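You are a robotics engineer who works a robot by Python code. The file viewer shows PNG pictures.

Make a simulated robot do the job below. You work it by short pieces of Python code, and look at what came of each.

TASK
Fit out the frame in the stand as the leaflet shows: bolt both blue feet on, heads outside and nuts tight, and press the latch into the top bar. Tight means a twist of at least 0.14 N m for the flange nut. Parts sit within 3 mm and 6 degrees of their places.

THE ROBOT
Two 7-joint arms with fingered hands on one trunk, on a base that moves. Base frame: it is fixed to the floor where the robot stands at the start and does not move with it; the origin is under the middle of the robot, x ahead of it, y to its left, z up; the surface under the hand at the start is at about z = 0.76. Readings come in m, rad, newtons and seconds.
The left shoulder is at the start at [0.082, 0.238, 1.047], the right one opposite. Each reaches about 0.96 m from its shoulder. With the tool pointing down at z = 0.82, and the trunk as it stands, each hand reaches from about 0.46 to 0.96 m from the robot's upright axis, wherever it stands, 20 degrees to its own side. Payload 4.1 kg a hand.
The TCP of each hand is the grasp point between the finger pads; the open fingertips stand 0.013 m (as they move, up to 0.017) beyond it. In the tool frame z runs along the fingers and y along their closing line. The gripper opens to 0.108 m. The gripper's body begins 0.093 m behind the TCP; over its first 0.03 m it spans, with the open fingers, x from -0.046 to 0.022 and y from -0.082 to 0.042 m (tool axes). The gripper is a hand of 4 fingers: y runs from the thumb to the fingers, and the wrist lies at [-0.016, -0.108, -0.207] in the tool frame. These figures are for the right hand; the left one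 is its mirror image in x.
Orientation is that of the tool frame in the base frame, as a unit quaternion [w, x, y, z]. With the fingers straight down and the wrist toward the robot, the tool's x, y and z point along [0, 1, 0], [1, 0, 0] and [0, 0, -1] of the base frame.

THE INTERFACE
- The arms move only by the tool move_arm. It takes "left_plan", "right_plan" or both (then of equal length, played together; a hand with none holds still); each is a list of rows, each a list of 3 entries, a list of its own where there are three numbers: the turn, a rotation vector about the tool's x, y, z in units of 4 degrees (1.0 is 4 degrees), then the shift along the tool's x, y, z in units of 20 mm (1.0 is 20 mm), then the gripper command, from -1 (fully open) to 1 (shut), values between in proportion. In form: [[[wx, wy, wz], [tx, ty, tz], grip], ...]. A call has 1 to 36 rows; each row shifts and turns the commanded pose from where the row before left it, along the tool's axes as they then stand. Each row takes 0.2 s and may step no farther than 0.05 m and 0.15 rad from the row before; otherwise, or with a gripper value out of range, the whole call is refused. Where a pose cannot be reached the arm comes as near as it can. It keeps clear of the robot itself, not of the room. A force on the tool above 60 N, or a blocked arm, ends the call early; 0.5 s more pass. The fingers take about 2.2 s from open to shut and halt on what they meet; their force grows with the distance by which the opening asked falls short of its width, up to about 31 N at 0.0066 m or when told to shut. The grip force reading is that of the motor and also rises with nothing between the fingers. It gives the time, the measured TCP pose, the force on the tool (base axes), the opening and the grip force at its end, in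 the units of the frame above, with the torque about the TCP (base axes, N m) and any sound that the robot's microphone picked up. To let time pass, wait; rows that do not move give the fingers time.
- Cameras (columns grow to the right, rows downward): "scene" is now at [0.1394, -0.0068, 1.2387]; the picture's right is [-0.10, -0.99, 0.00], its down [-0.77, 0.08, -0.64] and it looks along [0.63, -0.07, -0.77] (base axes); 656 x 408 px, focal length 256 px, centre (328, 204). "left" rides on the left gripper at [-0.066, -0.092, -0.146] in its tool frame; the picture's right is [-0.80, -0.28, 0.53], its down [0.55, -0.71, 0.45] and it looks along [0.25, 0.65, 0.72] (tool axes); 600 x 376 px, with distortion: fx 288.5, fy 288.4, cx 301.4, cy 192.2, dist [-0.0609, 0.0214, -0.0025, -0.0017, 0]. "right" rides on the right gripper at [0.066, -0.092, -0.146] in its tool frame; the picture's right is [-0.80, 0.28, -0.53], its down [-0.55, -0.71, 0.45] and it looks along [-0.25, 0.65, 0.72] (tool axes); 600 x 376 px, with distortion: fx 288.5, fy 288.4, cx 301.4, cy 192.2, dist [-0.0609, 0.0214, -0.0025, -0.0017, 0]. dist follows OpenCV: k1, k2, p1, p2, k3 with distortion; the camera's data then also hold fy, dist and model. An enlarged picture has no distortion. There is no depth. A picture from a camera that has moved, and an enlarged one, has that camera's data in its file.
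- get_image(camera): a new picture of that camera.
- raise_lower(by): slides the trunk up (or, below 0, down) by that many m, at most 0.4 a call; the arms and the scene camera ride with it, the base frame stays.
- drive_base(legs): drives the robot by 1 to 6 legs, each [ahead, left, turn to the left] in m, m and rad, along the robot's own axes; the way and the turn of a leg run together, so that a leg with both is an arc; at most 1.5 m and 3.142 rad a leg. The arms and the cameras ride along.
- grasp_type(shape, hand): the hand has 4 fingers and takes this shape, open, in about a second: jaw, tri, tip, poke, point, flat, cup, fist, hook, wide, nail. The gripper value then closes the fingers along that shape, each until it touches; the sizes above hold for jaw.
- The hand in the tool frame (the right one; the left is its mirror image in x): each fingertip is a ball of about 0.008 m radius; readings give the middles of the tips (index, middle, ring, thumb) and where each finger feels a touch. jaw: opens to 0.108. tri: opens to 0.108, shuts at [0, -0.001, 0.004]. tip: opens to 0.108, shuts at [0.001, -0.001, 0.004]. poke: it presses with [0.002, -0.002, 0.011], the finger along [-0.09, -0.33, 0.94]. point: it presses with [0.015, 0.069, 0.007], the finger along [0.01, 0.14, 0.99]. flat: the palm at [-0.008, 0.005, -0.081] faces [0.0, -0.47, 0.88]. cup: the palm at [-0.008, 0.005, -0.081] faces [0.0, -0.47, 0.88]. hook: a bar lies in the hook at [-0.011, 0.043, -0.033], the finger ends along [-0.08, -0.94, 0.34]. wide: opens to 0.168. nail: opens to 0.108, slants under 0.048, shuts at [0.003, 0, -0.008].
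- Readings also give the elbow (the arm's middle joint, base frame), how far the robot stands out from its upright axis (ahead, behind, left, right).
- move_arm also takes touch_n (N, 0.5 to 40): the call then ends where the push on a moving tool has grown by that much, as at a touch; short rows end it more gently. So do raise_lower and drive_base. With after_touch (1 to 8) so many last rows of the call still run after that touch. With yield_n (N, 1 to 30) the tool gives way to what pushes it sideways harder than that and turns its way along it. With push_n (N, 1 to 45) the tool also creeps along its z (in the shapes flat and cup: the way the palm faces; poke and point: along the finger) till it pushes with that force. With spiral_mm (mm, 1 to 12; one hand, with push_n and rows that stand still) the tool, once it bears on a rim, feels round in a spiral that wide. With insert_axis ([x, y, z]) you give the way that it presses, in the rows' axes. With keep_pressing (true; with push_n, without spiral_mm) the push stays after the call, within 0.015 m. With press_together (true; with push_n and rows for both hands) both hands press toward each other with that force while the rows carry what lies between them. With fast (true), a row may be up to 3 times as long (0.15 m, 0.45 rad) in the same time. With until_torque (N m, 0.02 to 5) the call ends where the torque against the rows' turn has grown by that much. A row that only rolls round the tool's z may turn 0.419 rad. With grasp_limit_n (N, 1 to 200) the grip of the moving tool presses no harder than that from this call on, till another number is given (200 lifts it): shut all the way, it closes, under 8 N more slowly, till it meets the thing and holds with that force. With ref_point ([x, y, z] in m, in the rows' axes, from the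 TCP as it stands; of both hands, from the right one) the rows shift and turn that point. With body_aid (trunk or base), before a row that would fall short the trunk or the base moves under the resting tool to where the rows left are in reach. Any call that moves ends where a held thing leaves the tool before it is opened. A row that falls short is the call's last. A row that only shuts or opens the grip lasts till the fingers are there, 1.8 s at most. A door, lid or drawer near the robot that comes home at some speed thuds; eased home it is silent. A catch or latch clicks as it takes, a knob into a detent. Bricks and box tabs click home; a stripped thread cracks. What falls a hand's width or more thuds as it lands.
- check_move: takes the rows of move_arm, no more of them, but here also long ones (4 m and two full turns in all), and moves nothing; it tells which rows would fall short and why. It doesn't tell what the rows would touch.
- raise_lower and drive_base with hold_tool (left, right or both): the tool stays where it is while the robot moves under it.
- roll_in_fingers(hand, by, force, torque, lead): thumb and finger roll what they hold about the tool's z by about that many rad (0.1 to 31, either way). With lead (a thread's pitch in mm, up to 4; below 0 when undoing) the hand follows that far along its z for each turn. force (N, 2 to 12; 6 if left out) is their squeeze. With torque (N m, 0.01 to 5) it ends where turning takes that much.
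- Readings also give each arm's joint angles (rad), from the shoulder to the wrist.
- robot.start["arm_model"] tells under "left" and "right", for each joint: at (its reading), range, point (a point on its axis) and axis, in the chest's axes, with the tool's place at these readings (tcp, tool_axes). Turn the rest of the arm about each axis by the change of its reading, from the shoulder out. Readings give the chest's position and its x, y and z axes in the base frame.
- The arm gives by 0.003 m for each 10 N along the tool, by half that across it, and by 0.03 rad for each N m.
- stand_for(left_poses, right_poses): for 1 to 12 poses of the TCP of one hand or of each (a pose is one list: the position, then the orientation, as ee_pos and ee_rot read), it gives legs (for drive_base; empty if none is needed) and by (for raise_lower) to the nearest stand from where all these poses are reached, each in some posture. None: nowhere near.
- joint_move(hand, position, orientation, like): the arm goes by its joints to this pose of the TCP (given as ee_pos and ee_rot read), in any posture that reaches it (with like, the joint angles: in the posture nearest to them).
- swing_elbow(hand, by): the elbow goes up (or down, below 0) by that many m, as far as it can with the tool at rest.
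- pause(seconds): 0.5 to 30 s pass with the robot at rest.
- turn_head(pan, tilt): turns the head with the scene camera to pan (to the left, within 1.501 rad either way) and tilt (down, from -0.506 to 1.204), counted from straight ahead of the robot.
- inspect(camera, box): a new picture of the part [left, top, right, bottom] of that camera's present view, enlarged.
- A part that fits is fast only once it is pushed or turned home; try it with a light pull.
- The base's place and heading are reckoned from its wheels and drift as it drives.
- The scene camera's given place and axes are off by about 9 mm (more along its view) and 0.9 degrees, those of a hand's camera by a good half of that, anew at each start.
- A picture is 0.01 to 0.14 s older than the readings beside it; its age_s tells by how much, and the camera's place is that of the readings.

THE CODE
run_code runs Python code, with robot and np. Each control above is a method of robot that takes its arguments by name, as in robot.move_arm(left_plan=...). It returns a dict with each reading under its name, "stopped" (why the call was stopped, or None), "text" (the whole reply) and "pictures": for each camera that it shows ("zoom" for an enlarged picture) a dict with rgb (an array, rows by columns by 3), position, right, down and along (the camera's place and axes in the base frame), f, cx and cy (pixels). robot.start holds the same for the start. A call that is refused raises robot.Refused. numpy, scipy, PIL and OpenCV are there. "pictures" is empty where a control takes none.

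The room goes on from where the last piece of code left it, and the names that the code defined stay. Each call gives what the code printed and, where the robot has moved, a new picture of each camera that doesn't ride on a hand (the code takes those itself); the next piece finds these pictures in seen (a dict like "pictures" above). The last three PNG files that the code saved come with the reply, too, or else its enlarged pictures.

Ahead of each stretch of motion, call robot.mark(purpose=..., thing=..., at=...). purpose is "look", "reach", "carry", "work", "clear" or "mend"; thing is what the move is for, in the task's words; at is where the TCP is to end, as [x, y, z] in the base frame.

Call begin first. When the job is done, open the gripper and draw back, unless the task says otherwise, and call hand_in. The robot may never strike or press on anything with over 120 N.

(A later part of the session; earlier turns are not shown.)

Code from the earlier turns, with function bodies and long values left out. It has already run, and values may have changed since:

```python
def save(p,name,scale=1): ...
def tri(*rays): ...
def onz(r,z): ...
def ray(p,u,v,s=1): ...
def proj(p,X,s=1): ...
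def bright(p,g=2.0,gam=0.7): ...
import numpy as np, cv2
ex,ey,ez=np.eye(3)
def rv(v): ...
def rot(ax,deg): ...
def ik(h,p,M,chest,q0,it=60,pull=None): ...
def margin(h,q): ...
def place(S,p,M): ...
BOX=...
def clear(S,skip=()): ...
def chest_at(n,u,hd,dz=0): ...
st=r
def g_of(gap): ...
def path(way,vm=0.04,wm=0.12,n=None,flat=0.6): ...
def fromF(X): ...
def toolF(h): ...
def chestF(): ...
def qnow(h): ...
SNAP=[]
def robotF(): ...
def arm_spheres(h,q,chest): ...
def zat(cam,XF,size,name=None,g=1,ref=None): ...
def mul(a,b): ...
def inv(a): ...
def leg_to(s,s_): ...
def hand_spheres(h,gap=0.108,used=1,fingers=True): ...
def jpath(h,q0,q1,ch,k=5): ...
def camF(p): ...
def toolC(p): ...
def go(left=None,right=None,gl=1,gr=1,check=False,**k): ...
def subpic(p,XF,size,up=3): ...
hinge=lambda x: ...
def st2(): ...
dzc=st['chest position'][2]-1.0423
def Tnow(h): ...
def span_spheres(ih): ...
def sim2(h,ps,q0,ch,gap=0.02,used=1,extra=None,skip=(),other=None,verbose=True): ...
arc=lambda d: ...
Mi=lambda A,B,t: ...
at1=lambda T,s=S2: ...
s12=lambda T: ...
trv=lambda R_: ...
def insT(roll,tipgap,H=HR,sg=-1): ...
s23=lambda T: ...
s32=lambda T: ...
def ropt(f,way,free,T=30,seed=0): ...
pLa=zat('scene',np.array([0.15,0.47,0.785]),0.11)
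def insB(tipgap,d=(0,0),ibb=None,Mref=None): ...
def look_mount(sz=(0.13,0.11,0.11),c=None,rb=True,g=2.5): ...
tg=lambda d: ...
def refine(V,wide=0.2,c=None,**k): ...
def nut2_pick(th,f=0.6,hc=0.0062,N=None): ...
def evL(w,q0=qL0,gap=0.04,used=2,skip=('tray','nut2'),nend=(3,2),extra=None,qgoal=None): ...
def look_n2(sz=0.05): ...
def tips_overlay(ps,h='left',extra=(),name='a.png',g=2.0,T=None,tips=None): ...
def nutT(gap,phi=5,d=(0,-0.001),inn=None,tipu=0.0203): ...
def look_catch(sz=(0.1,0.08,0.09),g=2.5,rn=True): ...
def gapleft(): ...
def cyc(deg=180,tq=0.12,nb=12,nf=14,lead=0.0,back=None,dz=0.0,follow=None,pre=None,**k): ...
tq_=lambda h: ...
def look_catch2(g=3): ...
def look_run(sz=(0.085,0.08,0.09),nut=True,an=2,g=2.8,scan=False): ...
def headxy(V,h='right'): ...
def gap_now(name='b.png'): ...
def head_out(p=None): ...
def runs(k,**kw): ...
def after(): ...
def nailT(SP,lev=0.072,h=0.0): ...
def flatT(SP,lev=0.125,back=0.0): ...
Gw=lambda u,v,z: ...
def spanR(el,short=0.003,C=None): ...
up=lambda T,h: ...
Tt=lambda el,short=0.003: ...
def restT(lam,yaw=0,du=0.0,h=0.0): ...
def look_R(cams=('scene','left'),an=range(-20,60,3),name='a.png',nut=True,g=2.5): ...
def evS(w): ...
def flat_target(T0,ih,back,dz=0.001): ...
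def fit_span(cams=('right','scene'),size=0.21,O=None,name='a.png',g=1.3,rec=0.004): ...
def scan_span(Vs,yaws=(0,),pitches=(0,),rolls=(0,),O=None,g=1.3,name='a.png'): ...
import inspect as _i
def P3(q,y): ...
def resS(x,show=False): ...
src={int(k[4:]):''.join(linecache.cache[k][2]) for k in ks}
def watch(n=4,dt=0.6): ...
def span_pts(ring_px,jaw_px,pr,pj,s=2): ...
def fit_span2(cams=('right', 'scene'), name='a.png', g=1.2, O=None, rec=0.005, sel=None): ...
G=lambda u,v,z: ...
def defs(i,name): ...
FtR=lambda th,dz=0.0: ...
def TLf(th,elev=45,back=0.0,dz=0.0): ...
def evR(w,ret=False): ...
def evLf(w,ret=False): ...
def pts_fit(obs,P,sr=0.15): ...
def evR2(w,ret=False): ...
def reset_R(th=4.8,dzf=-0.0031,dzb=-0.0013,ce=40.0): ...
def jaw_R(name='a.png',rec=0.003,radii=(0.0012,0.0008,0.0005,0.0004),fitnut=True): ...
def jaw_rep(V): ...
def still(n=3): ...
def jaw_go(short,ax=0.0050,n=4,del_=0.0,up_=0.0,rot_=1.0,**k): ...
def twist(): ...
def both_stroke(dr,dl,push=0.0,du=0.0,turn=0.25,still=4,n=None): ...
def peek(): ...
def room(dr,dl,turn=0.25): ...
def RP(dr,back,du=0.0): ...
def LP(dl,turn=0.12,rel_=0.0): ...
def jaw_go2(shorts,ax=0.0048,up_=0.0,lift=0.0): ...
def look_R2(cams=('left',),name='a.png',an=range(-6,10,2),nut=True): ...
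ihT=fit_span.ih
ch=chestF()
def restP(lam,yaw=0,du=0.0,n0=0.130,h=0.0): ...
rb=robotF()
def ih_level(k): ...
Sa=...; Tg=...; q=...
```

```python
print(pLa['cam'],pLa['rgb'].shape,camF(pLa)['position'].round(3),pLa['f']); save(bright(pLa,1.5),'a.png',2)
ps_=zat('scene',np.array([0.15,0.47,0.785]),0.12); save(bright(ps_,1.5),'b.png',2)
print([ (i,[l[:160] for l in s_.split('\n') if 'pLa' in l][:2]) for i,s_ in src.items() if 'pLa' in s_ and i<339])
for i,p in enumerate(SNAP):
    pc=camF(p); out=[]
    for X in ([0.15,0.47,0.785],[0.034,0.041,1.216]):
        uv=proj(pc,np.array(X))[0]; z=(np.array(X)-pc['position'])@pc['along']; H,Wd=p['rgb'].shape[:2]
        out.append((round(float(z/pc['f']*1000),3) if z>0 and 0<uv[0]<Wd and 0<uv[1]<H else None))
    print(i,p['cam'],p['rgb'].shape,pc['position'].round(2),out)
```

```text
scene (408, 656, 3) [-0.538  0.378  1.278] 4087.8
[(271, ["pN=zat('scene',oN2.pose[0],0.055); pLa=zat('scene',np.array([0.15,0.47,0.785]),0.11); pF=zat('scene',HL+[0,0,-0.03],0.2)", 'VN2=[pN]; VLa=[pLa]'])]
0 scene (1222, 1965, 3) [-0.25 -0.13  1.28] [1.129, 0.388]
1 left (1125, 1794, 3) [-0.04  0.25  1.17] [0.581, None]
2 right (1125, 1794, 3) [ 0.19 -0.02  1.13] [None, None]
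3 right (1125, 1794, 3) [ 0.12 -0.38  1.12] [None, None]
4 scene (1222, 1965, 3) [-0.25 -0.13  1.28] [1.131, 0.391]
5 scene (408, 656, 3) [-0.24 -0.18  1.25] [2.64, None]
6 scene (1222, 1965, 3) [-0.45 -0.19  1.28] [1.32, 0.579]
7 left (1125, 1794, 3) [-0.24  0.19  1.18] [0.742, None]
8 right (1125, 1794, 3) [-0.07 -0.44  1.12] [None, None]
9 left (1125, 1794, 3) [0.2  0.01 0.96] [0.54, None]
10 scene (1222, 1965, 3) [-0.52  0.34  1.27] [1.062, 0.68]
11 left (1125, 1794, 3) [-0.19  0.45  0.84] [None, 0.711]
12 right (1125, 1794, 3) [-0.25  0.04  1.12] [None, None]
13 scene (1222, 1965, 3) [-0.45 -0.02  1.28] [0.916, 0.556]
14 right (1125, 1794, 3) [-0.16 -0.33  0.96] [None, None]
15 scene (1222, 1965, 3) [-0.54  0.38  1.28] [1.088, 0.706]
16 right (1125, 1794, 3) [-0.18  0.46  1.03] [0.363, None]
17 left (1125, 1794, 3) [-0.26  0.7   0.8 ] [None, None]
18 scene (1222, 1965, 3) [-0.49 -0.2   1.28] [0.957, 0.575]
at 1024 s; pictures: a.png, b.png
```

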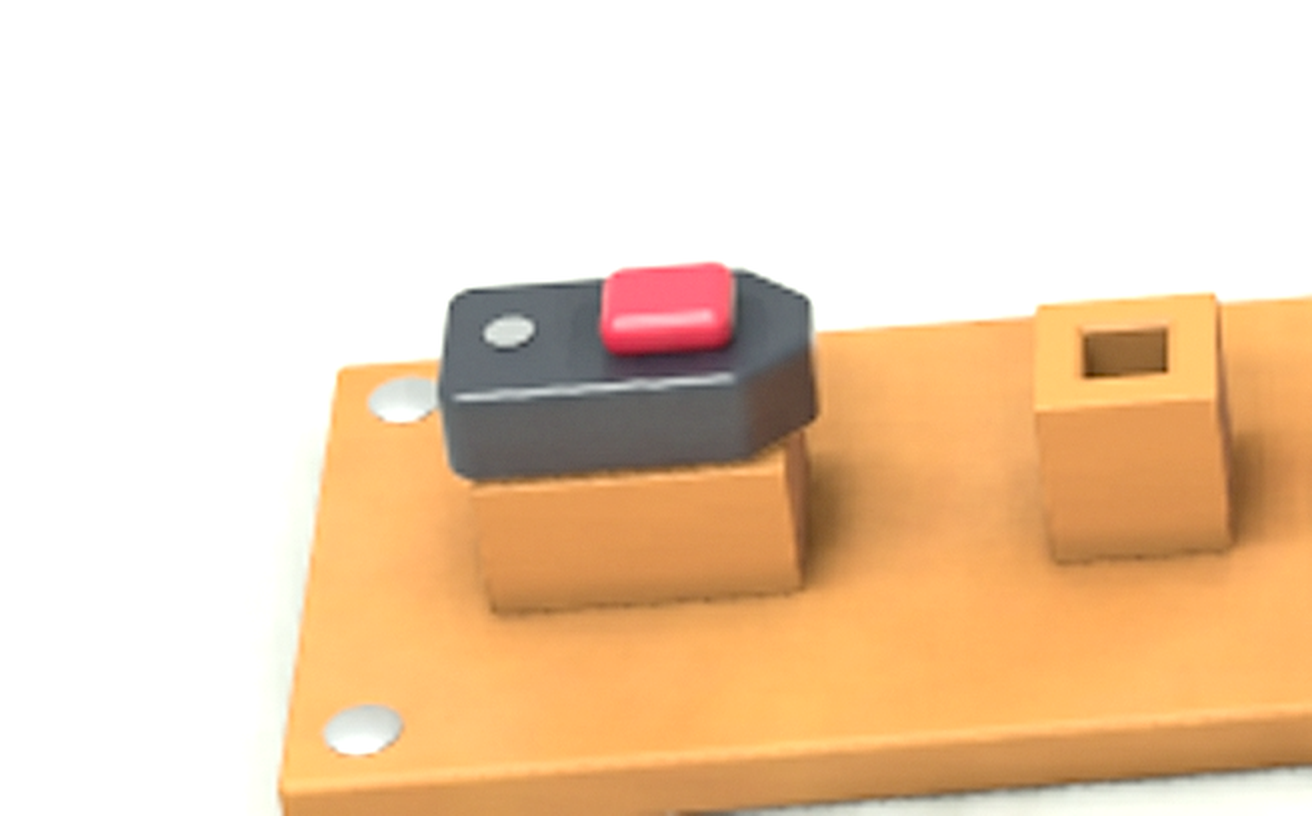

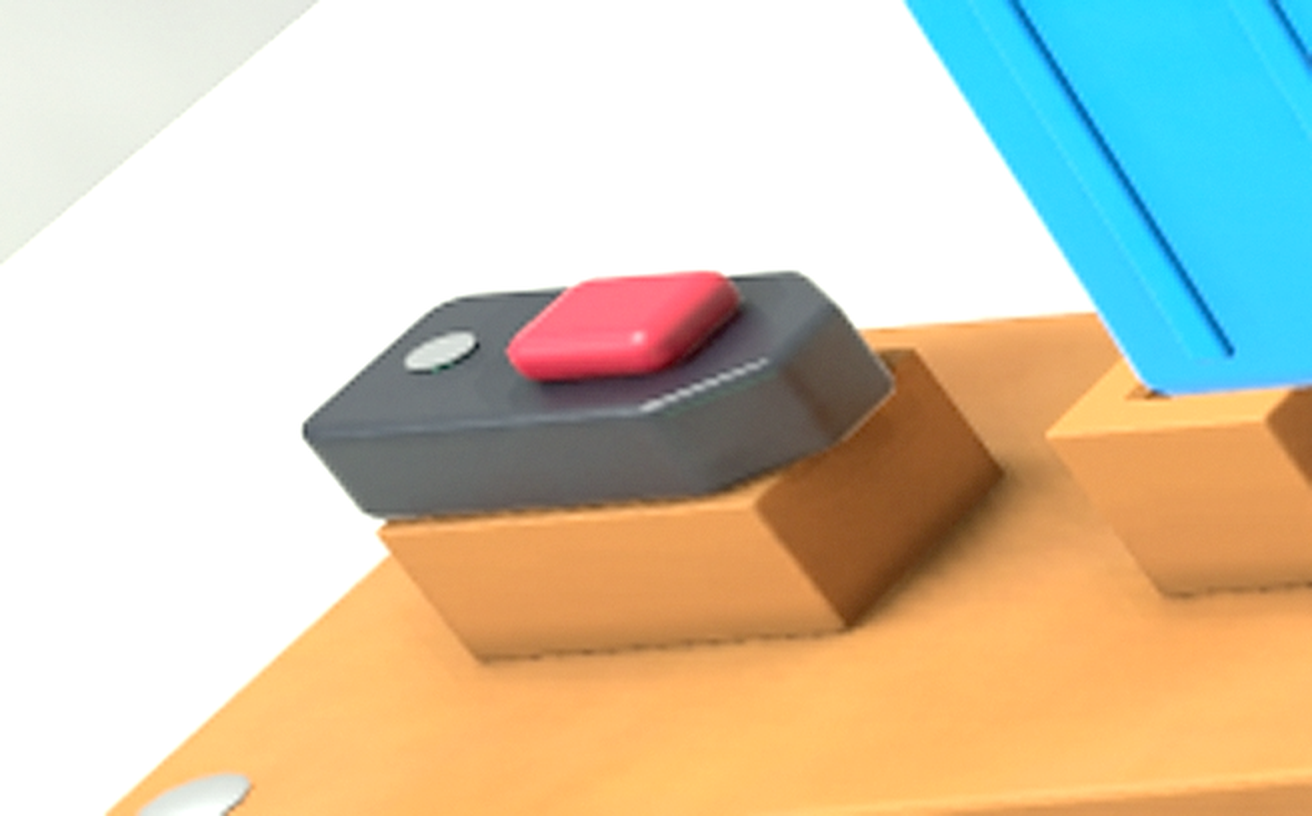

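```python
S0_=subpic(SNAP[0],np.array([0.034,0.0,1.21]),0.36); save(bright(S0_,2.2),'a.png',2)
p=SNAP[2]; save(p['rgb'],'b.png',0.8)
pz=zat('scene',np.array([0.034,0.04,1.212]),0.12); save(bright(pz,2.5),'c.png',2)
```

```text
at 1024 s; pictures: a.png, b.png, c.png
```

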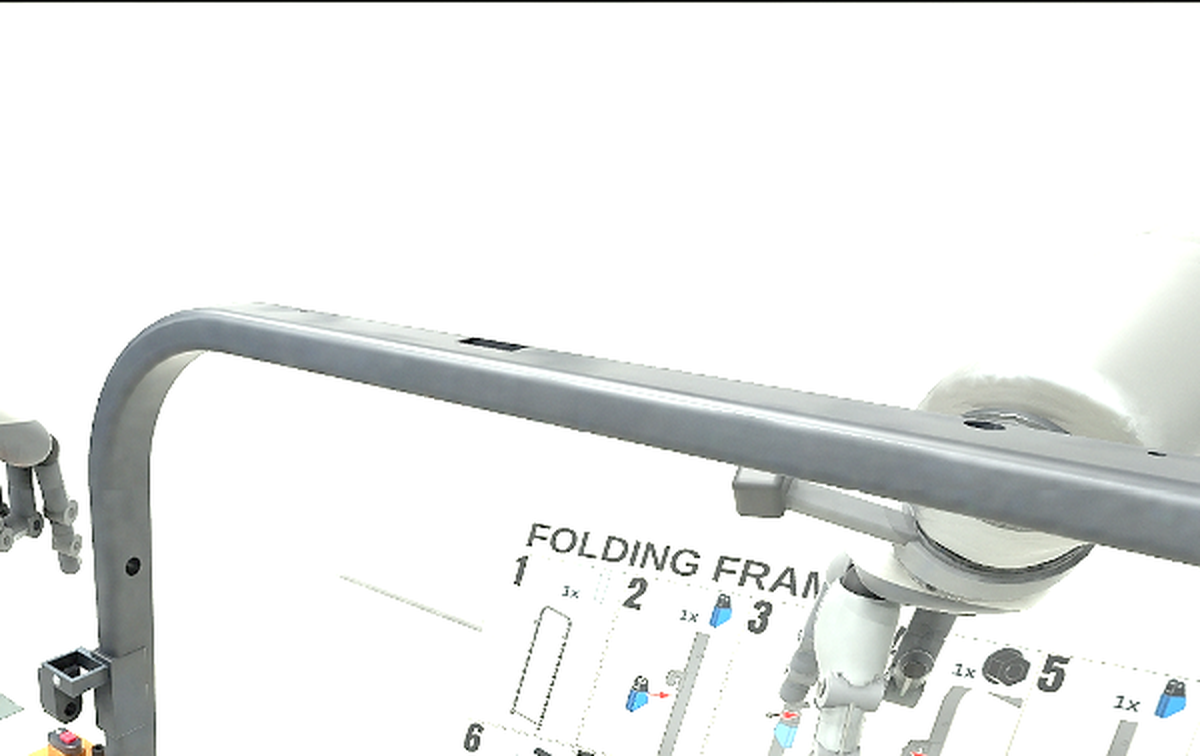

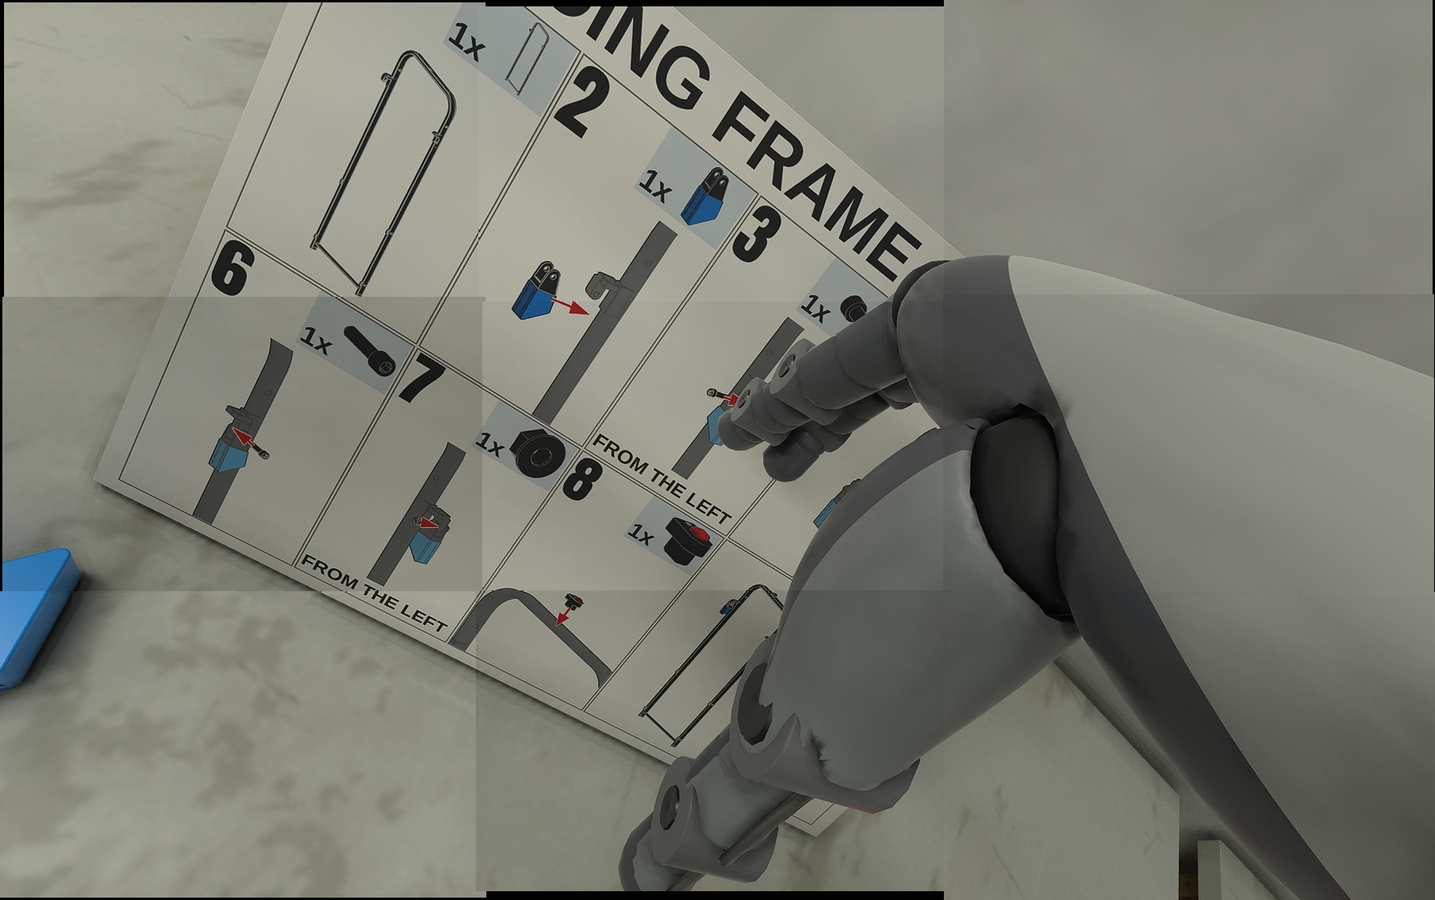

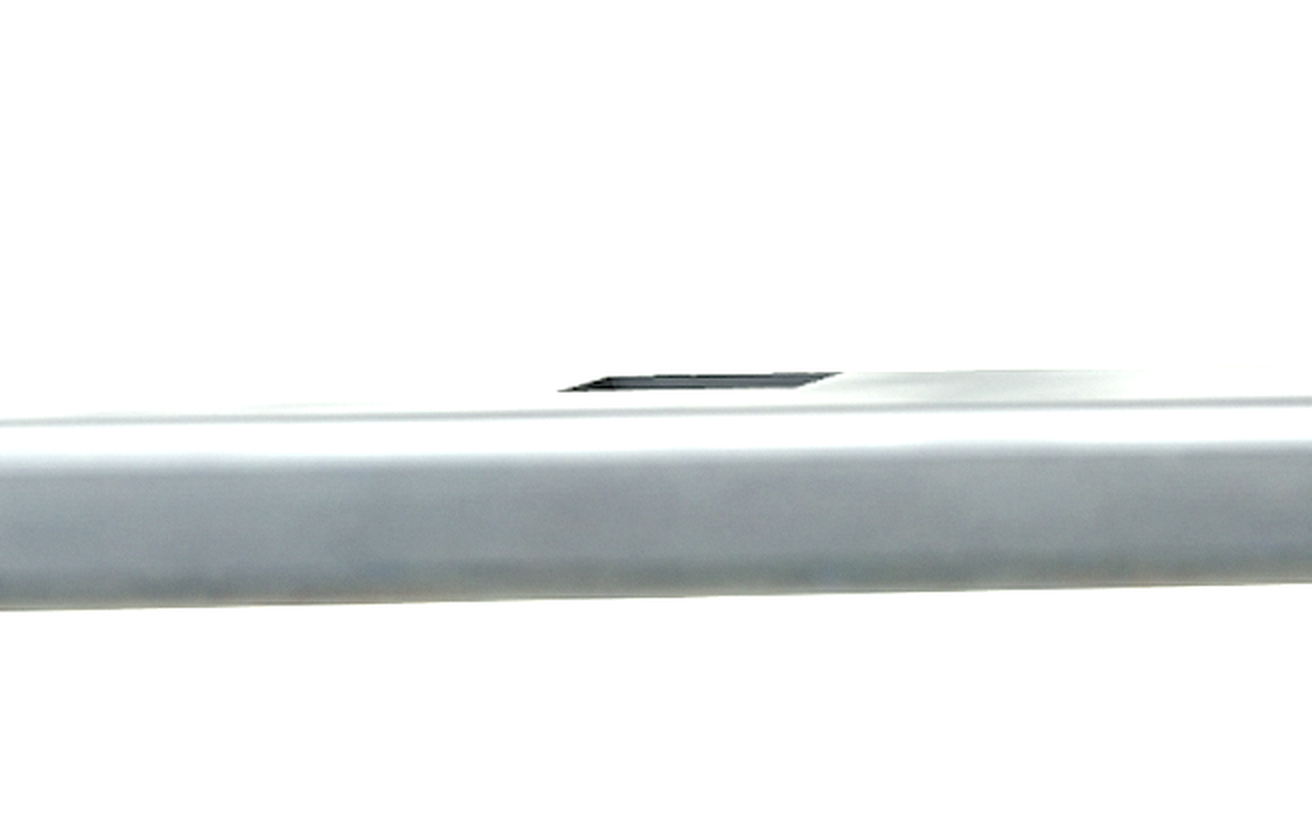

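```python
cA,cB=camF(pLa),camF(ps_)
pts={'dot':((510,331),(441,353)),'tFL':((447,398),(305,432)),'tFR':((738,377),(642,410)),'tip_f':((812,340),(768,361)),'tip_b':((809,295),(800,273)),'tBL':((452,293),(452,299)),'bFL':((460,478),(371,516)),'bFR':((748,457),(700,494)),'hFL':((490,611),(484,660)),'hFR':((802,588),(846,630)),'hTR':((783,464),(755,498)),'hTL':((473,486),(381,532))}
LP_={}
for k,(a_,b_) in pts.items():
    X,r_=tri(ray(cA,*a_,2),ray(cB,*b_,2)); LP_[k]=X; print(k,X.round(4),(r_*1000).round(1))
cS=camF(pz); c0=camF(S0_)
for k,a_,b_ in [('FL',(558,391),(459,342)),('FR',(799,386),(512,350)),('BR',(843,373),(528,346)),('BL',(608,378),(475,338))]:
    X,r_=tri(ray(cS,*a_,2),ray(c0,*b_,2)); print(k,X.round(4),(r_*1000).round(1),onz(ray(cS,*a_,2),1.216).round(4),onz(ray(c0,*b_,2),1.216).round(4))
print(cS['position'],c0['position'])
```

```text
dot [0.1507 0.484  0.7935] [0.1 0.1]
tFL [0.1418 0.4899 0.7923] [0. 0.]
tFR [0.1404 0.4609 0.7931] [0.1 0.1]
tip_f [0.1456 0.4537 0.7935] [0. 0.]
tip_b [0.1527 0.4541 0.7959] [1.6 1.6]
tBL [0.1608 0.4907 0.7919] [0. 0.]
bFL [0.1419 0.4899 0.7822] [0. 0.]
bFR [0.1401 0.461  0.7834] [0.1 0.1]
hFL [0.1411 0.489  0.7655] [0.3 0.3]
hFR [0.1399 0.4574 0.7664] [0.1 0.1]
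hTR [0.1408 0.4577 0.7818] [0. 0.]
hTL [0.1406 0.4886 0.7817] [0.3 0.3]
FL [0.0286 0.0462 1.2142] [0.2 0.2] [0.0119 0.0381 1.216 ] [0.0212 0.0418 1.216 ]
FR [0.0223 0.0232 1.2155] [0.9 0.9] [0.0126 0.0183 1.216 ] [0.0226 0.024  1.216 ]
BR [0.0314 0.023  1.2154] [0.9 0.9] [0.0211 0.0179 1.216 ] [0.0315 0.0237 1.216 ]
BL [0.0371 0.0456 1.2143] [0.3 0.3] [0.0204 0.0376 1.216 ] [0.0304 0.0418 1.216 ]
[-0.4871 -0.1991  1.2738] [-0.2537 -0.1262  1.2754]
at 1024 s; pictures: none, as the robot has not moved
```

```python
LA0=(np.array([0.1505,0.473,0.7828]),rot(ez,-1.5)); SLOT=(np.array([0.030,0.034,1.215]),np.eye(3))   # origin: underside of the body over the stem; axes n,u,z
BOX['latch']=([0.139,0.453,0.765],[0.161,0.491,0.797])
def latchT(P,tilt=0.0,pitch=0.0,h=0.0065,back=0.0,du=0.002,fam=1):
    M=np.c_[ey,ex,-ez]
    if fam==2: M=np.c_[ex,-ey,-ez]
    M=P[1]@rot(ex,tilt)@rot(ey,-pitch)@M; return (P[0]+P[1]@np.array([0,du,h])-M@np.array([0.0005,-0.0003,0.0036+back]),M)
qL1=qnow('left'); print(qL1.round(2)); rb=robotF()
for dz in (0.0,0.15):
  c_=chest_at(*rb,dzc+dz)
  for fam,tilt,pitch in [(1,0,0),(1,0,12),(1,20,12),(1,-20,12),(2,0,30),(2,0,45)]:
    print('dz',dz,'fam',fam,'tilt',tilt,'pitch',pitch,latchT(LA0,tilt,pitch,fam=fam)[1][:,2].round(2))
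    for nm,P in (('pick',LA0),('slot',SLOT)):
        Tg=latchT(P,tilt,pitch,fam=fam); best={}
        for q0 in ([1.2,1.1,-1.6,1.0,-0.6,0.55,2.6],[1.2,1.1,-1.2,1.0,-2.2,-0.8,-1.0],[1.5,0.8,-1.5,1.4,-1.5,-1.2,-1.0],[1.5,0.8,-1.5,1.4,1.5,-1.2,0.8],[1.8,0.5,-1.0,1.5,0,1.0,2.0],[1.0,0.6,-0.5,1.3,1.0,-1.0,0.5],[2.0,0.6,-1.9,1.5,1.7,-1.0,0.8]):
            q,e=ik('left',*Tg,c_,np.array(q0),it=60)
            if e<0.001: Sa=arm_spheres('left',q,c_); k=(q[5]>0); s_=(round(min(float(margin('left',q)),0.5)*0.2+min(0.08,float(clear(Sa)[0])),3),round(float(margin('left',q)),2),round(float(clear(Sa)[0]),3),q.round(2).tolist()); best[k]=max(best.get(k,s_),s_)
        print('    ',nm,[b_[1:] for b_ in best.values()])
```

```text
[ 0.78  0.48 -1.08  1.57 -1.96 -0.76  0.57]
dz 0.0 fam 1 tilt 0 pitch 0 [ 0.  0. -1.]
     pick [(0.42, 0.081, [1.23, 1.04, -1.25, 0.46, 1.95, -0.88, -0.46])]
     slot [(0.35, 0.137, [2.48, 1.13, -2.14, 1.29, -1.06, 1.18, -2.65]), (0.55, 0.137, [2.42, 1.18, -1.88, 1.69, 1.84, -1.23, 0.93])]
dz 0.0 fam 1 tilt 0 pitch 12 [ 0.21 -0.01 -0.98]
     pick [(0.51, 0.128, [1.04, 1.2, -1.46, 0.55, -0.46, 0.6, 2.16]), (0.88, 0.101, [0.78, 1.06, -0.36, 0.92, 1.28, -0.86, -0.26])]
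     slot [(0.51, 0.134, [2.46, 1.24, -1.99, 1.49, -1.34, 1.07, -2.45]), (0.61, 0.134, [2.34, 1.3, -1.77, 1.91, 1.54, -1.17, 1.14])]
dz 0.0 fam 1 tilt 20 pitch 12 [ 0.22  0.33 -0.92]
     pick [(0.52, 0.105, [1.21, 1.3, -1.75, 0.83, -0.88, 0.27, 2.48]), (0.65, 0.082, [1.3, 1.33, -1.91, 1.19, 0.85, -0.2, 0.86])]
     slot [(0.48, 0.131, [2.49, 1.11, -1.98, 1.49, -1.52, 1.24, -2.51]), (0.53, 0.131, [2.44, 1.16, -1.9, 1.91, 1.45, -1.3, 1.04])]
dz 0.0 fam 1 tilt -20 pitch 12 [ 0.2  -0.34 -0.92]
     pick []
     slot [(0.62, 0.122, [2.34, 1.38, -1.91, 1.52, -1.2, 0.92, -2.38]), (0.6, 0.122, [1.62, 1.3, -0.82, 1.91, 1.43, -1.38, 1.23])]
dz 0.0 fam 2 tilt 0 pitch 30 [ 0.5  -0.01 -0.87]
     pick []
     slot [(0.76, 0.122, [1.93, 1.29, -1.39, 1.28, -0.82, 1.25, 1.89]), (0.63, 0.122, [1.69, 1.23, -0.8, 1.63, 2.0, -1.38, -0.76])]
dz 0.0 fam 2 tilt 0 pitch 45 [ 0.71 -0.02 -0.71]
     pick []
     slot [(1.0, 0.117, [1.84, 1.4, -1.29, 1.5, -0.96, 1.0, 1.87]), (0.49, 0.117, [2.48, 1.4, -1.97, 1.83, 2.33, -0.71, -1.08])]
dz 0.15 fam 1 tilt 0 pitch 0 [ 0.  0. -1.]
     pick []
     slot [(0.57, 0.137, [2.24, 1.22, -1.99, 1.6, -1.37, 1.01, -2.37]), (0.5, 0.137, [2.29, 1.24, -2.02, 2.01, 1.54, -0.98, 1.22])]
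dz 0.15 fam 1 tilt 0 pitch 12 [ 0.21 -0.01 -0.98]
     pick []
     slot [(0.46, 0.134, [2.35, 1.26, -2.11, 1.77, -1.62, 0.85, -2.11]), (0.34, 0.134, [2.07, 1.36, -1.8, 2.18, 1.15, -1.06, 1.43])]
dz 0.15 fam 1 tilt 20 pitch 12 [ 0.22  0.33 -0.92]
     pick [(0.49, 0.107, [0.84, 1.02, -1.34, 0.53, -0.67, 0.21, 2.01]), (0.8, 0.085, [0.9, 1.08, -1.54, 0.84, 0.6, -0.1, 0.91])]
     slot [(0.73, 0.131, [2.15, 1.17, -1.75, 1.78, -1.86, 1.27, -2.19]), (0.35, 0.131, [2.27, 1.18, -2.04, 2.16, 1.13, -1.2, 1.38])]
dz 0.15 fam 1 tilt -20 pitch 12 [ 0.2  -0.34 -0.92]
     pick []
     slot [(0.37, 0.122, [1.04, 1.1, -0.43, 2.15, 1.07, -1.5, 1.25]), (0.51, 0.122, [2.23, 1.42, -2.05, 1.78, -1.47, 0.63, -2.12])]
dz 0.15 fam 2 tilt 0 pitch 30 [ 0.5  -0.01 -0.87]
     pick []
     slot [(0.94, 0.122, [1.66, 1.38, -1.38, 1.58, -0.9, 0.95, 1.87]), (0.58, 0.122, [1.17, 1.16, -0.47, 1.93, 1.72, -1.34, -0.68])]
dz 0.15 fam 2 tilt 0 pitch 45 [ 0.71 -0.02 -0.71]
     pick []
     slot [(0.77, 0.118, [1.4, 1.43, -1.05, 1.75, -1.17, 0.8, 1.92]), (0.39, 0.117, [2.33, 1.45, -2.14, 2.12, 1.96, -0.34, -0.88])]
at 1024 s; pictures: none, as the robot has not moved
```

```python
for n_,u_ in ((-0.56,0.0),(-0.56,0.1),(-0.56,0.18),(-0.52,0.12)):
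  for dz in (0.08,0.15):
    c_=chest_at(n_,u_,rb[2],dzc+dz)
    for tilt,pitch in [(0,8)]:
        out=[]
        for nm,P in (('pick',LA0),('slot',SLOT)):
            Tg=latchT(P,tilt,pitch); best=[]
            for q0 in ([0.8,0.8,-0.5,1.2,1.0,-0.9,0.0],[1.2,0.9,-1.3,1.3,1.5,-0.8,0.3],[2.0,0.9,-1.7,1.8,1.5,-1.0,1.0],[1.5,0.9,-0.9,1.8,1.3,-1.3,1.0]):
                q,e=ik('left',*Tg,c_,np.array(q0),it=60)
                if e<0.001: Sa=arm_spheres('left',q,c_); best.append((round(min(float(margin('left',q)),0.6)*0.2+min(0.08,float(clear(Sa)[0])),3),round(float(margin('left',q)),2),round(float(clear(Sa)[0]),3),q.round(2).tolist()))
            out.append(sorted(best)[-1][1:] if best else None)
        print(n_,u_,dz,out)
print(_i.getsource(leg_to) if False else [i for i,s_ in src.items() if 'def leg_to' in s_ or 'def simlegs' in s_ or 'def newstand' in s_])
for i,s_ in src.items():
    for nm in ('leg_to','simlegs','newstand'):
        if 'def '+nm in s_ and i<339: defs(i,nm)
print([ (i,[l[:200] for l in s_.split('\n') if 'drive_base' in l]) for i,s_ in src.items() if 'drive_base' in s_ and i<339])
```

```text
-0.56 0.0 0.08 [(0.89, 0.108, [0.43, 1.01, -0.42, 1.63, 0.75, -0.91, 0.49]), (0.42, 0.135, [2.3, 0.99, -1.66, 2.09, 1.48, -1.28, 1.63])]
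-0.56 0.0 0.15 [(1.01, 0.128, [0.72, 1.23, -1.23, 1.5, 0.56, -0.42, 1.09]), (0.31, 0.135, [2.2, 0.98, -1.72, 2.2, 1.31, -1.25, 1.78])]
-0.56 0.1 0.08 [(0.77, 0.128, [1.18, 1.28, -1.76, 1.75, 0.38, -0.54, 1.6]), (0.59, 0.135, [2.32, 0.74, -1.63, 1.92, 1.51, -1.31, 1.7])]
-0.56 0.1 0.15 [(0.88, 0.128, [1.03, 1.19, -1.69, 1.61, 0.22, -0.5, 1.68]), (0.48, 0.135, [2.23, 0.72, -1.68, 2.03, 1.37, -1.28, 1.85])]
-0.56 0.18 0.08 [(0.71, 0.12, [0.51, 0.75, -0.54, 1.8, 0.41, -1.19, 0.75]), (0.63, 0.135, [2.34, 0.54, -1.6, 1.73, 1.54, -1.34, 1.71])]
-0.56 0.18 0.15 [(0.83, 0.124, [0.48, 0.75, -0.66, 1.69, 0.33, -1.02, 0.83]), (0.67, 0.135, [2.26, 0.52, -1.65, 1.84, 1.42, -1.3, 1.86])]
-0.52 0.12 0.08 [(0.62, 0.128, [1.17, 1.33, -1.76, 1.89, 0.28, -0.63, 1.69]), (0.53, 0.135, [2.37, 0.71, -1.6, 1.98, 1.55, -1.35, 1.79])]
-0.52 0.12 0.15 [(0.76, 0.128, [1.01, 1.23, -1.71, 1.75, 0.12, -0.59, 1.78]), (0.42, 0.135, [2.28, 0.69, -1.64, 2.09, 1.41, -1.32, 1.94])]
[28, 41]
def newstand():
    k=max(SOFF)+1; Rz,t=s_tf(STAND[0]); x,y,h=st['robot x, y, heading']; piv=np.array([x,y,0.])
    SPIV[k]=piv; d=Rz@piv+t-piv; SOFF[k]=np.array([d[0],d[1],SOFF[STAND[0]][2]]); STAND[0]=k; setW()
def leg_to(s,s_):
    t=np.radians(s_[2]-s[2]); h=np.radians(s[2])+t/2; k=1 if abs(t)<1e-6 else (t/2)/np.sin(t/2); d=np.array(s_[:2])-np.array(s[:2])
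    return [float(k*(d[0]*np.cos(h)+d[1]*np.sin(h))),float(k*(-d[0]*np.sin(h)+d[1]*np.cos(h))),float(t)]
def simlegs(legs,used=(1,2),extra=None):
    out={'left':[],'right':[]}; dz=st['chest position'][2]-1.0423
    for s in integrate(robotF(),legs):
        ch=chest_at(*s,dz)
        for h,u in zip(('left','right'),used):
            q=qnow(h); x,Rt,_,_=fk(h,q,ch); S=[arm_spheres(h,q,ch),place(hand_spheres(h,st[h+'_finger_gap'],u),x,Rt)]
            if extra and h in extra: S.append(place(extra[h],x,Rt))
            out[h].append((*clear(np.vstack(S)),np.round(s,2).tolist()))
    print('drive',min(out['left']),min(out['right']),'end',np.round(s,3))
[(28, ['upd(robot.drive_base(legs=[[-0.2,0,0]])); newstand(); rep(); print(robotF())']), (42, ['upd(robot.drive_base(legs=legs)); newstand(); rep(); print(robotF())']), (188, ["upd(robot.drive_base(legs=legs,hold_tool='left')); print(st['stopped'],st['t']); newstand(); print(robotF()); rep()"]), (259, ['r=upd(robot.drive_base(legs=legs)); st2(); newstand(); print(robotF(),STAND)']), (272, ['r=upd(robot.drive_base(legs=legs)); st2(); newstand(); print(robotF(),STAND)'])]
at 1024 s; pictures: none, as the robot has not moved
```

```python
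BOX.pop('rest',None); BOX['plate']=([0.1157,-0.451,0.75],[0.165,-0.320,0.7645]); BOX['barA']=([0.114,-0.348,0.75],[0.163,-0.339,0.7765]); BOX['barB']=([0.114,-0.429,0.75],[0.163,-0.420,0.7765]); BOX['key']=([0.20,-0.56,0.75],[0.29,-0.33,0.775])
ch=chestF(); TR1=Tnow('right'); qR1=qnow('right'); TL1=toolF('left'); qL1=qnow('left')
ihE=ih_level(9); TE=mul(restP(33,-3,-0.032,0.132),inv(ihE)); TH=(TE[0]+[0,-0.004,0.038],TE[1])
for gp in (0.004,0.012,0.02): print(gp,clear(place(hand_spheres('right',gp,2),*TE)))
qE=ik('right',*TH,ch,np.array([1.6,0.6,-1.7,1.05,1.9,-1.1,0.55]))[0]; print(qE.round(2))
spD=span_spheres(ih_level(-3))
def evR3(w,ret=False):
    ps=path(w,vm=0.04,wm=0.13); n=len(ps)
    R_=sim2('right',ps,qR1,ch,0.004,2,spD,(),verbose=ret); A=lambda k:np.array([r[k][0] for r in R_]); co=A('co')
    if ret: return R_
    return 3*sum(np.linalg.norm(b[0]-a[0]) for a,b in zip(w,w[1:]))+0.08*n+0.4*trv(R_)+10*hinge(0.3-min(r['m'] for r in R_))+300*max(r['e'] for r in R_)+100*hinge(0.058-A('ca').min())+100*hinge(0.04-A('ch')[:-3].min())+100*hinge(0.017-co[:-2].min())+100*hinge(0.03-co[3:-3].min())+3*hinge(max(np.abs(a['q']-b['q']).max() for a,b in zip(R_,R_[1:]))-0.3)+20*max(0,max(abs(p[1][2,0]) for p in ps)-0.3)
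w3=[TR1,(TR1[0]+[-0.005,-0.05,-0.005],Mi(TR1[1],TH[1],0.2)),(np.array([-0.05,-0.42,0.92]),Mi(TR1[1],TH[1],0.6)),(TH[0]+[-0.03,-0.03,0.035],Mi(TR1[1],TH[1],0.95)),TH]
w3=ropt(evR3,w3,[1,2,3],T=80); R3=evR3(w3,True); print([round(float(r['co'][0]),3) for r in R3]); print([round(float(r['ca'][0]),3) for r in R3])
```

```text
0.004 (0.004, 'barA')
0.012 (0.003, 'plate')
0.02 (0.001, 'plate')
[ 1.66  0.65 -1.72  1.03  1.91 -1.19  0.61]
iters 524 cost 4.49 -> 3.39 [[-0.164, -0.237, 1.013], [-0.144, -0.307, 0.989], [0.0, -0.38, 0.92], [0.129, -0.377, 0.848], [0.142, -0.373, 0.824]]
right n 17 err 0.0001 margin 0.32 arm (0.056, 'brR', 16) hand (0.035, 'barA', 16) obj (0.017, 'footR', 0) body 0.233 mutual 9.000 maxdq 0.14 q end [ 1.4   0.62 -1.12  1.04  1.42 -1.5   0.64]
[0.017, 0.017, 0.026, 0.055, 0.083, 0.099, 0.096, 0.082, 0.076, 0.074, 0.075, 0.069, 0.057, 0.045, 0.036, 0.029, 0.027]
[0.125, 0.129, 0.133, 0.136, 0.139, 0.139, 0.137, 0.138, 0.136, 0.12, 0.101, 0.083, 0.065, 0.057, 0.057, 0.057, 0.056]
at 1024 s; pictures: 2096_zoom.png
```

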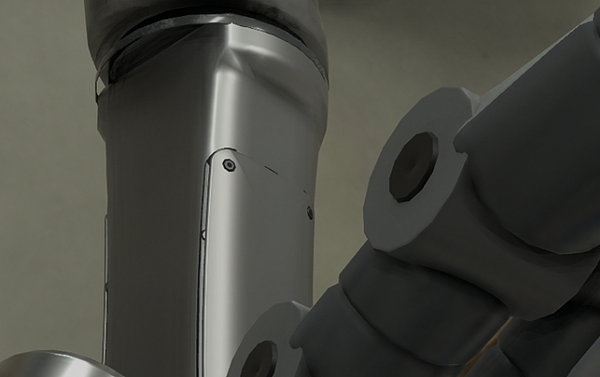

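```python
NS=(-0.60,0.13,rb[2]); DZ=0.12; cN=chest_at(*NS,dzc+DZ); dS=np.array([NS[0]-rb[0],NS[1]-rb[1],DZ])
for nm,P in (('pick',LA0),('slot',SLOT)):
    q,e=ik('left',*latchT(P,0,8),cN,np.array([0.8,0.9,-0.9,1.5,0.5,-0.8,0.8]) if nm=='pick' else np.array([2.2,0.7,-1.6,1.9,1.4,-1.3,1.7]),it=60); print(nm,round(e,4),round(margin('left',q),2),q.round(2))
TW=(np.array([-0.12,0.10,0.86]),latchT(LA0,0,55)[1]); qW,e=ik('left',*TW,ch,np.array([0.3,0.6,-0.5,2.0,0.0,-0.7,0.5]),it=60); print(TW[1].round(2),e,qW.round(2),margin('left',qW))
jl=jpath('left',qL1,qW,ch,6)
for p,M in jl: print(p.round(3),M[:,2].round(2),M[:,1].round(2))
```

```text
pick 0.0001 0.93 [ 0.66  0.94 -0.87  1.58  0.52 -0.85  0.91]
slot 0.0 0.69 [ 2.2   0.63 -1.61  1.8   1.4  -1.31  1.7 ]
[[ 0.03  0.57  0.82]
 [ 1.   -0.02 -0.02]
 [ 0.    0.82 -0.57]] 4.641582186063115e-05 [ 0.03  1.27 -0.76  2.44 -0.9  -1.08  1.8 ] 0.07110563656123547
[-0.005 -0.257  0.941] [ 0.63 -0.    0.78] [ 0. -1. -0.]
[ 0.005 -0.15   0.92 ] [0.85 0.15 0.51] [-0.01 -0.95  0.31]
[-0.006 -0.056  0.898] [0.96 0.22 0.19] [ 0.06 -0.8   0.6 ]
[-0.035  0.018  0.88 ] [ 0.97  0.2  -0.11] [ 0.21 -0.57  0.8 ]
[-0.074  0.07   0.868] [ 0.92  0.11 -0.37] [ 0.39 -0.29  0.87]
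[-0.12  0.1   0.86] [ 0.82 -0.02 -0.57] [ 0.57 -0.02  0.82]
at 1024 s; pictures: none, as the robot has not moved
```

```python
TP=latchT(LA0,0,12); TPh=(TP[0]+[-0.004,0,0.04],TP[1]); qP,e=ik('left',*TPh,ch,np.array([0.78,1.06,-0.36,0.92,1.28,-0.86,-0.26]),it=60); print(qP.round(2),e)
jl=jpath('left',qL1,qP,ch,6)
for p,M in jl: print(p.round(3),M[:,2].round(2),M[:,1].round(2))
def evL4(w,ret=False):
    ps=path(w,vm=0.045,wm=0.14); n=len(ps); ps2=ps if ret else ps[(n+1)%2::2]; gaps=0.043
    R_=sim2('left',ps2,qL1,ch,gaps,1,None,(),verbose=ret); A=lambda k:np.array([r[k][0] for r in R_])
    if ret: return R_
    hs=hand_spheres('left',0.043,1); cl=np.array([clear(place(hs,*p))[0] for p in ps]); c2=np.array([clear(place(hs,*p),('footR',))[0] for p in ps[:4]])
    return 3*sum(np.linalg.norm(b[0]-a[0]) for a,b in zip(w,w[1:]))+0.08*n+0.3*trv(R_)+10*hinge(0.3-min(r['m'] for r in R_))+300*max(r['e'] for r in R_)+80*hinge(0.06-A('ca')[2:].min())+100*hinge(0.04-cl[5:-3].min())+100*hinge(0.018-cl[3:].min())+25*hinge(0.10-min(r['b'] for r in R_))+3*hinge(max(np.abs(a['q']-b['q']).max() for a,b in zip(R_,R_[1:]))-0.5)+0.5*hinge(np.abs(R_[-1]['q']-qP).max()-0.6)
TLb=(TL1[0]+[-0.042,0,-0.026],TL1[1])
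w4=[TL1,TLb,(np.array([-0.06,-0.08,0.89]),jl[1][1]),(np.array([-0.10,0.24,0.86]),jl[3][1]),(np.array([0.06,0.44,0.87]),jl[4][1]),TPh]; print(evL4(w4))
w4=ropt(evL4,w4,[2,3,4],T=120); L4=evL4(w4,True); print([round(float(r['ch'][0]),3) for r in L4]); print([round(float(r['m']),2) for r in L4]); print([round(float(r['ca'][0]),3) for r in L4])
```

```text
[ 0.82  1.1  -0.36  0.96  1.28 -0.93 -0.22] 6.995068738526621e-05
[-0.005 -0.257  0.941] [ 0.63 -0.    0.78] [ 0. -1. -0.]
[ 0.164 -0.059  0.936] [0.79 0.43 0.44] [ 0.42 -0.9   0.12]
[0.239 0.171 0.901] [ 0.64  0.77 -0.01] [ 0.76 -0.63  0.15]
[0.227 0.357 0.849] [ 0.35  0.8  -0.48] [ 0.93 -0.34  0.12]
[0.18  0.455 0.812] [ 0.16  0.5  -0.85] [ 0.99 -0.14  0.1 ]
[0.146 0.474 0.833] [ 0.21 -0.01 -0.98] [ 0.98 -0.03  0.21]
19.513338916149465
iters 566 cost 19.51 -> 6.31 [[-0.002, -0.256, 0.939], [-0.044, -0.256, 0.913], [-0.073, -0.18, 0.892], [-0.094, 0.326, 0.903], [0.078, 0.473, 0.867], [0.146, 0.475, 0.833]]
left n 30 err 0.0001 margin 0.31 arm (0.051, 'clR', 0) hand (0.003, 'footR', 0) obj (9.0, '', 0) body 0.190 mutual 9.000 maxdq 0.23 q end [ 0.81  1.06 -0.26  0.95  1.21 -0.98 -0.24]
[0.003, 0.003, 0.012, 0.023, 0.036, 0.059, 0.091, 0.125, 0.159, 0.184, 0.166, 0.13, 0.101, 0.062, 0.041, 0.04, 0.04, 0.041, 0.048, 0.049, 0.069, 0.069, 0.053, 0.053, 0.06, 0.055, 0.046, 0.037, 0.029, 0.026]
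[0.88, 0.88, 0.88, 0.85, 0.76, 0.67, 0.59, 0.52, 0.47, 0.42, 0.39, 0.36, 0.35, 0.34, 0.33, 0.33, 0.32, 0.31, 0.33, 0.4, 0.49, 0.61, 0.74, 0.88, 1.0, 1.11, 1.09, 1.06, 0.97, 0.92]
[0.051, 0.058, 0.07, 0.088, 0.125, 0.16, 0.185, 0.207, 0.228, 0.249, 0.242, 0.23, 0.218, 0.206, 0.197, 0.183, 0.17, 0.161, 0.146, 0.124, 0.103, 0.092, 0.077, 0.063, 0.058, 0.062, 0.072, 0.085, 0.096, 0.102]
at 1024 s; pictures: none, as the robot has not moved
```

```python
psL=[TL1]*3+path(w4,vm=0.045,wm=0.14); n=len(psL); psR=path(w3,n=26); psR+=[psR[-1]]*(n-len(psR)); gaps=np.interp(np.arange(n),[0,2,15,25],[0.03,0.044,0.044,0.036])
RR=sim2('right',psR,qR1,ch,0.004,2,spD,()); RL=sim2('left',psL,qL1,ch,gaps,1,None,('footR',),other=[r['S'] for r in RR]); print([round(float(r['mu']),3) for r in RL[:14]])
assert min(r['mu'] for r in RL)>0.02
robot.mark(purpose='carry',thing='spanner',at=fromF(TE[0]).tolist())
r=go(left=(TL1,psL),right=(TR1,psR),gl=[g_of(x) for x in gaps],gr=1,check=True); st2(); print(st['right_fingertips'],qnow('left').round(2),qnow('right').round(2))
Vs=fit_span2(cams=('right','scene'),rec=0.009,name='a.png',g=1.3)
```

```text
right n 33 err 0.0001 margin 0.32 arm (0.056, 'brR', 24) hand (0.035, 'barA', 25) obj (0.017, 'footR', 0) body 0.232 mutual 9.000 maxdq 0.09 q end [ 1.4   0.62 -1.12  1.04  1.42 -1.5   0.64]
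left n 33 err 0.0001 margin 0.31 arm (0.049, 'clR', 0) hand (0.004, 'legR', 0) obj (9.0, '', 0) body 0.190 mutual 0.010 maxdq 0.23 q end [ 0.81  1.06 -0.26  0.95  1.21 -0.98 -0.24]
[0.025, 0.02, 0.014, 0.01, 0.025, 0.036, 0.064, 0.093, 0.127, 0.163, 0.204, 0.251, 0.297, 0.341]
Traceback (most recent call last):
  File "code400", line 3, in <module>
    assert min(r['mu'] for r in RL)>0.02
           ^^^^^^^^^^^^^^^^^^^^^^^^^^^^^
AssertionError
at 1024 s; pictures: none, as the robot has not moved
```

```python
psR=[TR1]*5+path(w3,n=26); psR+=[psR[-1]]*(n-len(psR))
RR=sim2('right',psR,qR1,ch,0.004,2,spD,()); RL=sim2('left',psL,qL1,ch,gaps,1,None,('footR',),other=[r['S'] for r in RR]); print([round(float(r['mu']),3) for r in RL[:14]])
assert min(r['mu'] for r in RL)>0.02
robot.mark(purpose='carry',thing='spanner',at=fromF(TE[0]).tolist())
r=go(left=(TL1,psL),right=(TR1,psR),gl=[g_of(x) for x in gaps],gr=1,check=True); st2(); print(st['right_fingertips'],qnow('left').round(2),qnow('right').round(2))
Vs=fit_span2(cams=('right','scene'),rec=0.009,name='a.png',g=1.3)
```

```text
right n 33 err 0.0001 margin 0.32 arm (0.056, 'brR', 29) hand (0.035, 'barA', 30) obj (0.017, 'footR', 0) body 0.231 mutual 9.000 maxdq 0.09 q end [ 1.4   0.62 -1.12  1.04  1.42 -1.5   0.64]
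left n 33 err 0.0001 margin 0.31 arm (0.049, 'clR', 0) hand (0.004, 'legR', 0) obj (9.0, '', 0) body 0.190 mutual 0.027 maxdq 0.23 q end [ 0.81  1.06 -0.26  0.95  1.21 -0.98 -0.24]
[0.027, 0.027, 0.027, 0.031, 0.036, 0.04, 0.049, 0.056, 0.095, 0.129, 0.159, 0.197, 0.241, 0.29]
every row is in reach
left gap 0.0361 grip 0.1 F [-0.3  0.9  0.3] T [-0.006  0.019  0.02 ] touch None
right gap 0.0 grip 12.1 F [-0.1  0.5 -0.3] T [ 0.015 -0.048 -0.03 ] touch [[0.0096, 0.001, 0.0037], [-0.009, -0.0008, 0.0041], None, [0.0, -0.004, 0.0039]]
1033.0 None []
[[0.0095, 0.0062, 0.0045], [-0.0097, 0.0051, 0.0039], [-0.0268, -0.0048, -0.0703], [0.0012, -0.0104, 0.0027]] [ 0.78  1.06 -0.23  1.    1.18 -0.99 -0.22] [ 1.4   0.64 -1.13  1.09  1.42 -1.5   0.67]
sc 0.49 0.73 pinch point in hand [ 0.  -2.9  5.4] jaw [-120.2  -11.4   26.2] axis [-0.983 -0.07   0.17 ] normal [ 0.066 -0.998 -0.024] jaw at [ 0.1236 -0.4917  0.8024]
at 1033 s; pictures: scene, a.png
```

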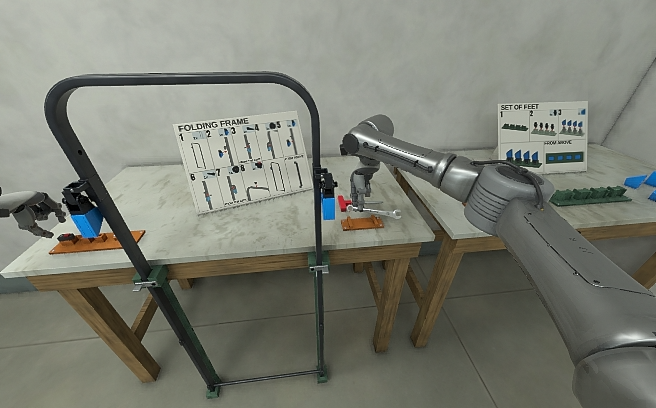

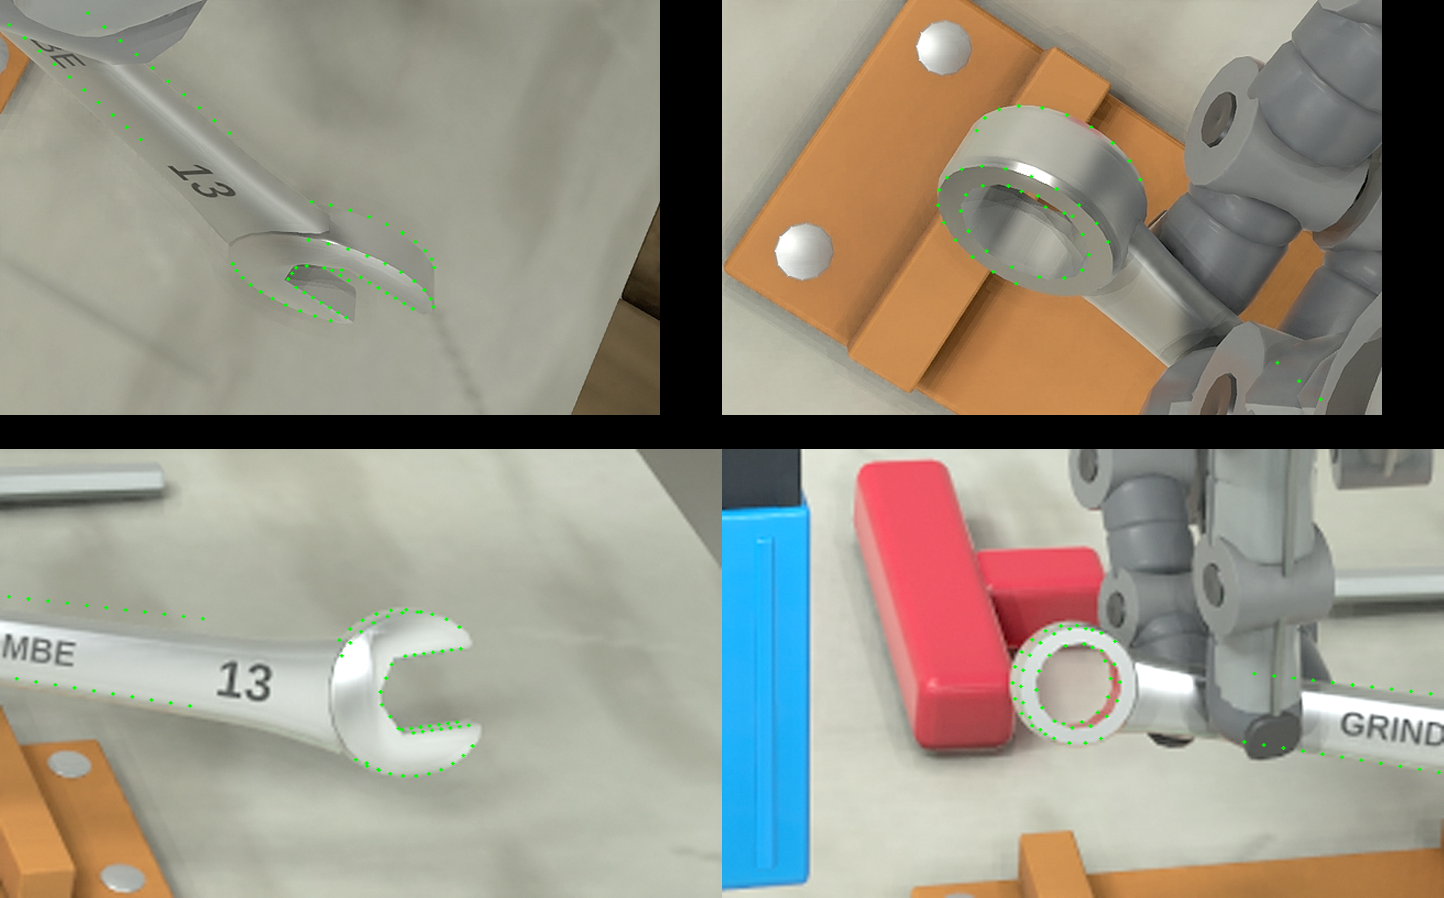

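```python
print([(p['dv']*1000).round(1) for p in Vs]); TRh=toolC(Vs[0]); print('hand',TRh[0].round(4),'planned',TH[0].round(4))
pr=zat('right',np.array([0.139,-0.343,0.7765]),0.09); psn=zat('scene',np.array([0.139,-0.385,0.78]),0.17); save(bright(pr,1.2),'a.png',2); save(bright(psn,1.1),'b.png',2)
print(proj(camF(pr),np.array([[0.114,-0.339,0.7765],[0.114,-0.348,0.7765],[0.163,-0.339,0.7765],[0.163,-0.348,0.7765]]),2).round(0)); print(proj(camF(psn),np.array([[0.114,-0.339,0.7765],[0.114,-0.348,0.7765],[0.163,-0.339,0.7765],[0.163,-0.348,0.7765],[0.114,-0.42,0.7765],[0.114,-0.429,0.7765]]),2).round(0))
reset_R(th=2.0,dzf=0.0,dzb=-0.0012,ce=60); V=look_R2(cams=('scene',),name='c.png')
```

```text
[array([ 0.,  0., -0.]), array([-0., -0.,  0.]), array([-1.2,  1.3,  1.3]), array([-2. ,  0.8, -0.1])]
hand [ 0.1434 -0.3719  0.8254] planned [ 0.1425 -0.373   0.8239]
[[371. 633.]
 [474. 695.]
 [737.  85.]
 [832. 149.]]
[[ 339.  577.]
 [ 410.  571.]
 [ 267.  341.]
 [ 334.  336.]
 [ 972.  527.]
 [1041.  521.]]
foot (array([-1.39,  0.72, -0.6 ]), array([ 0.02,  1.19, -0.15])) head [  0.42 -11.54  -1.33] nut [-0.06 13.2  -1.34] corner elev 60.0 [[-2.3, -0.6, 0.0]]
at 1033 s; pictures: a.png, b.png, c.png
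```

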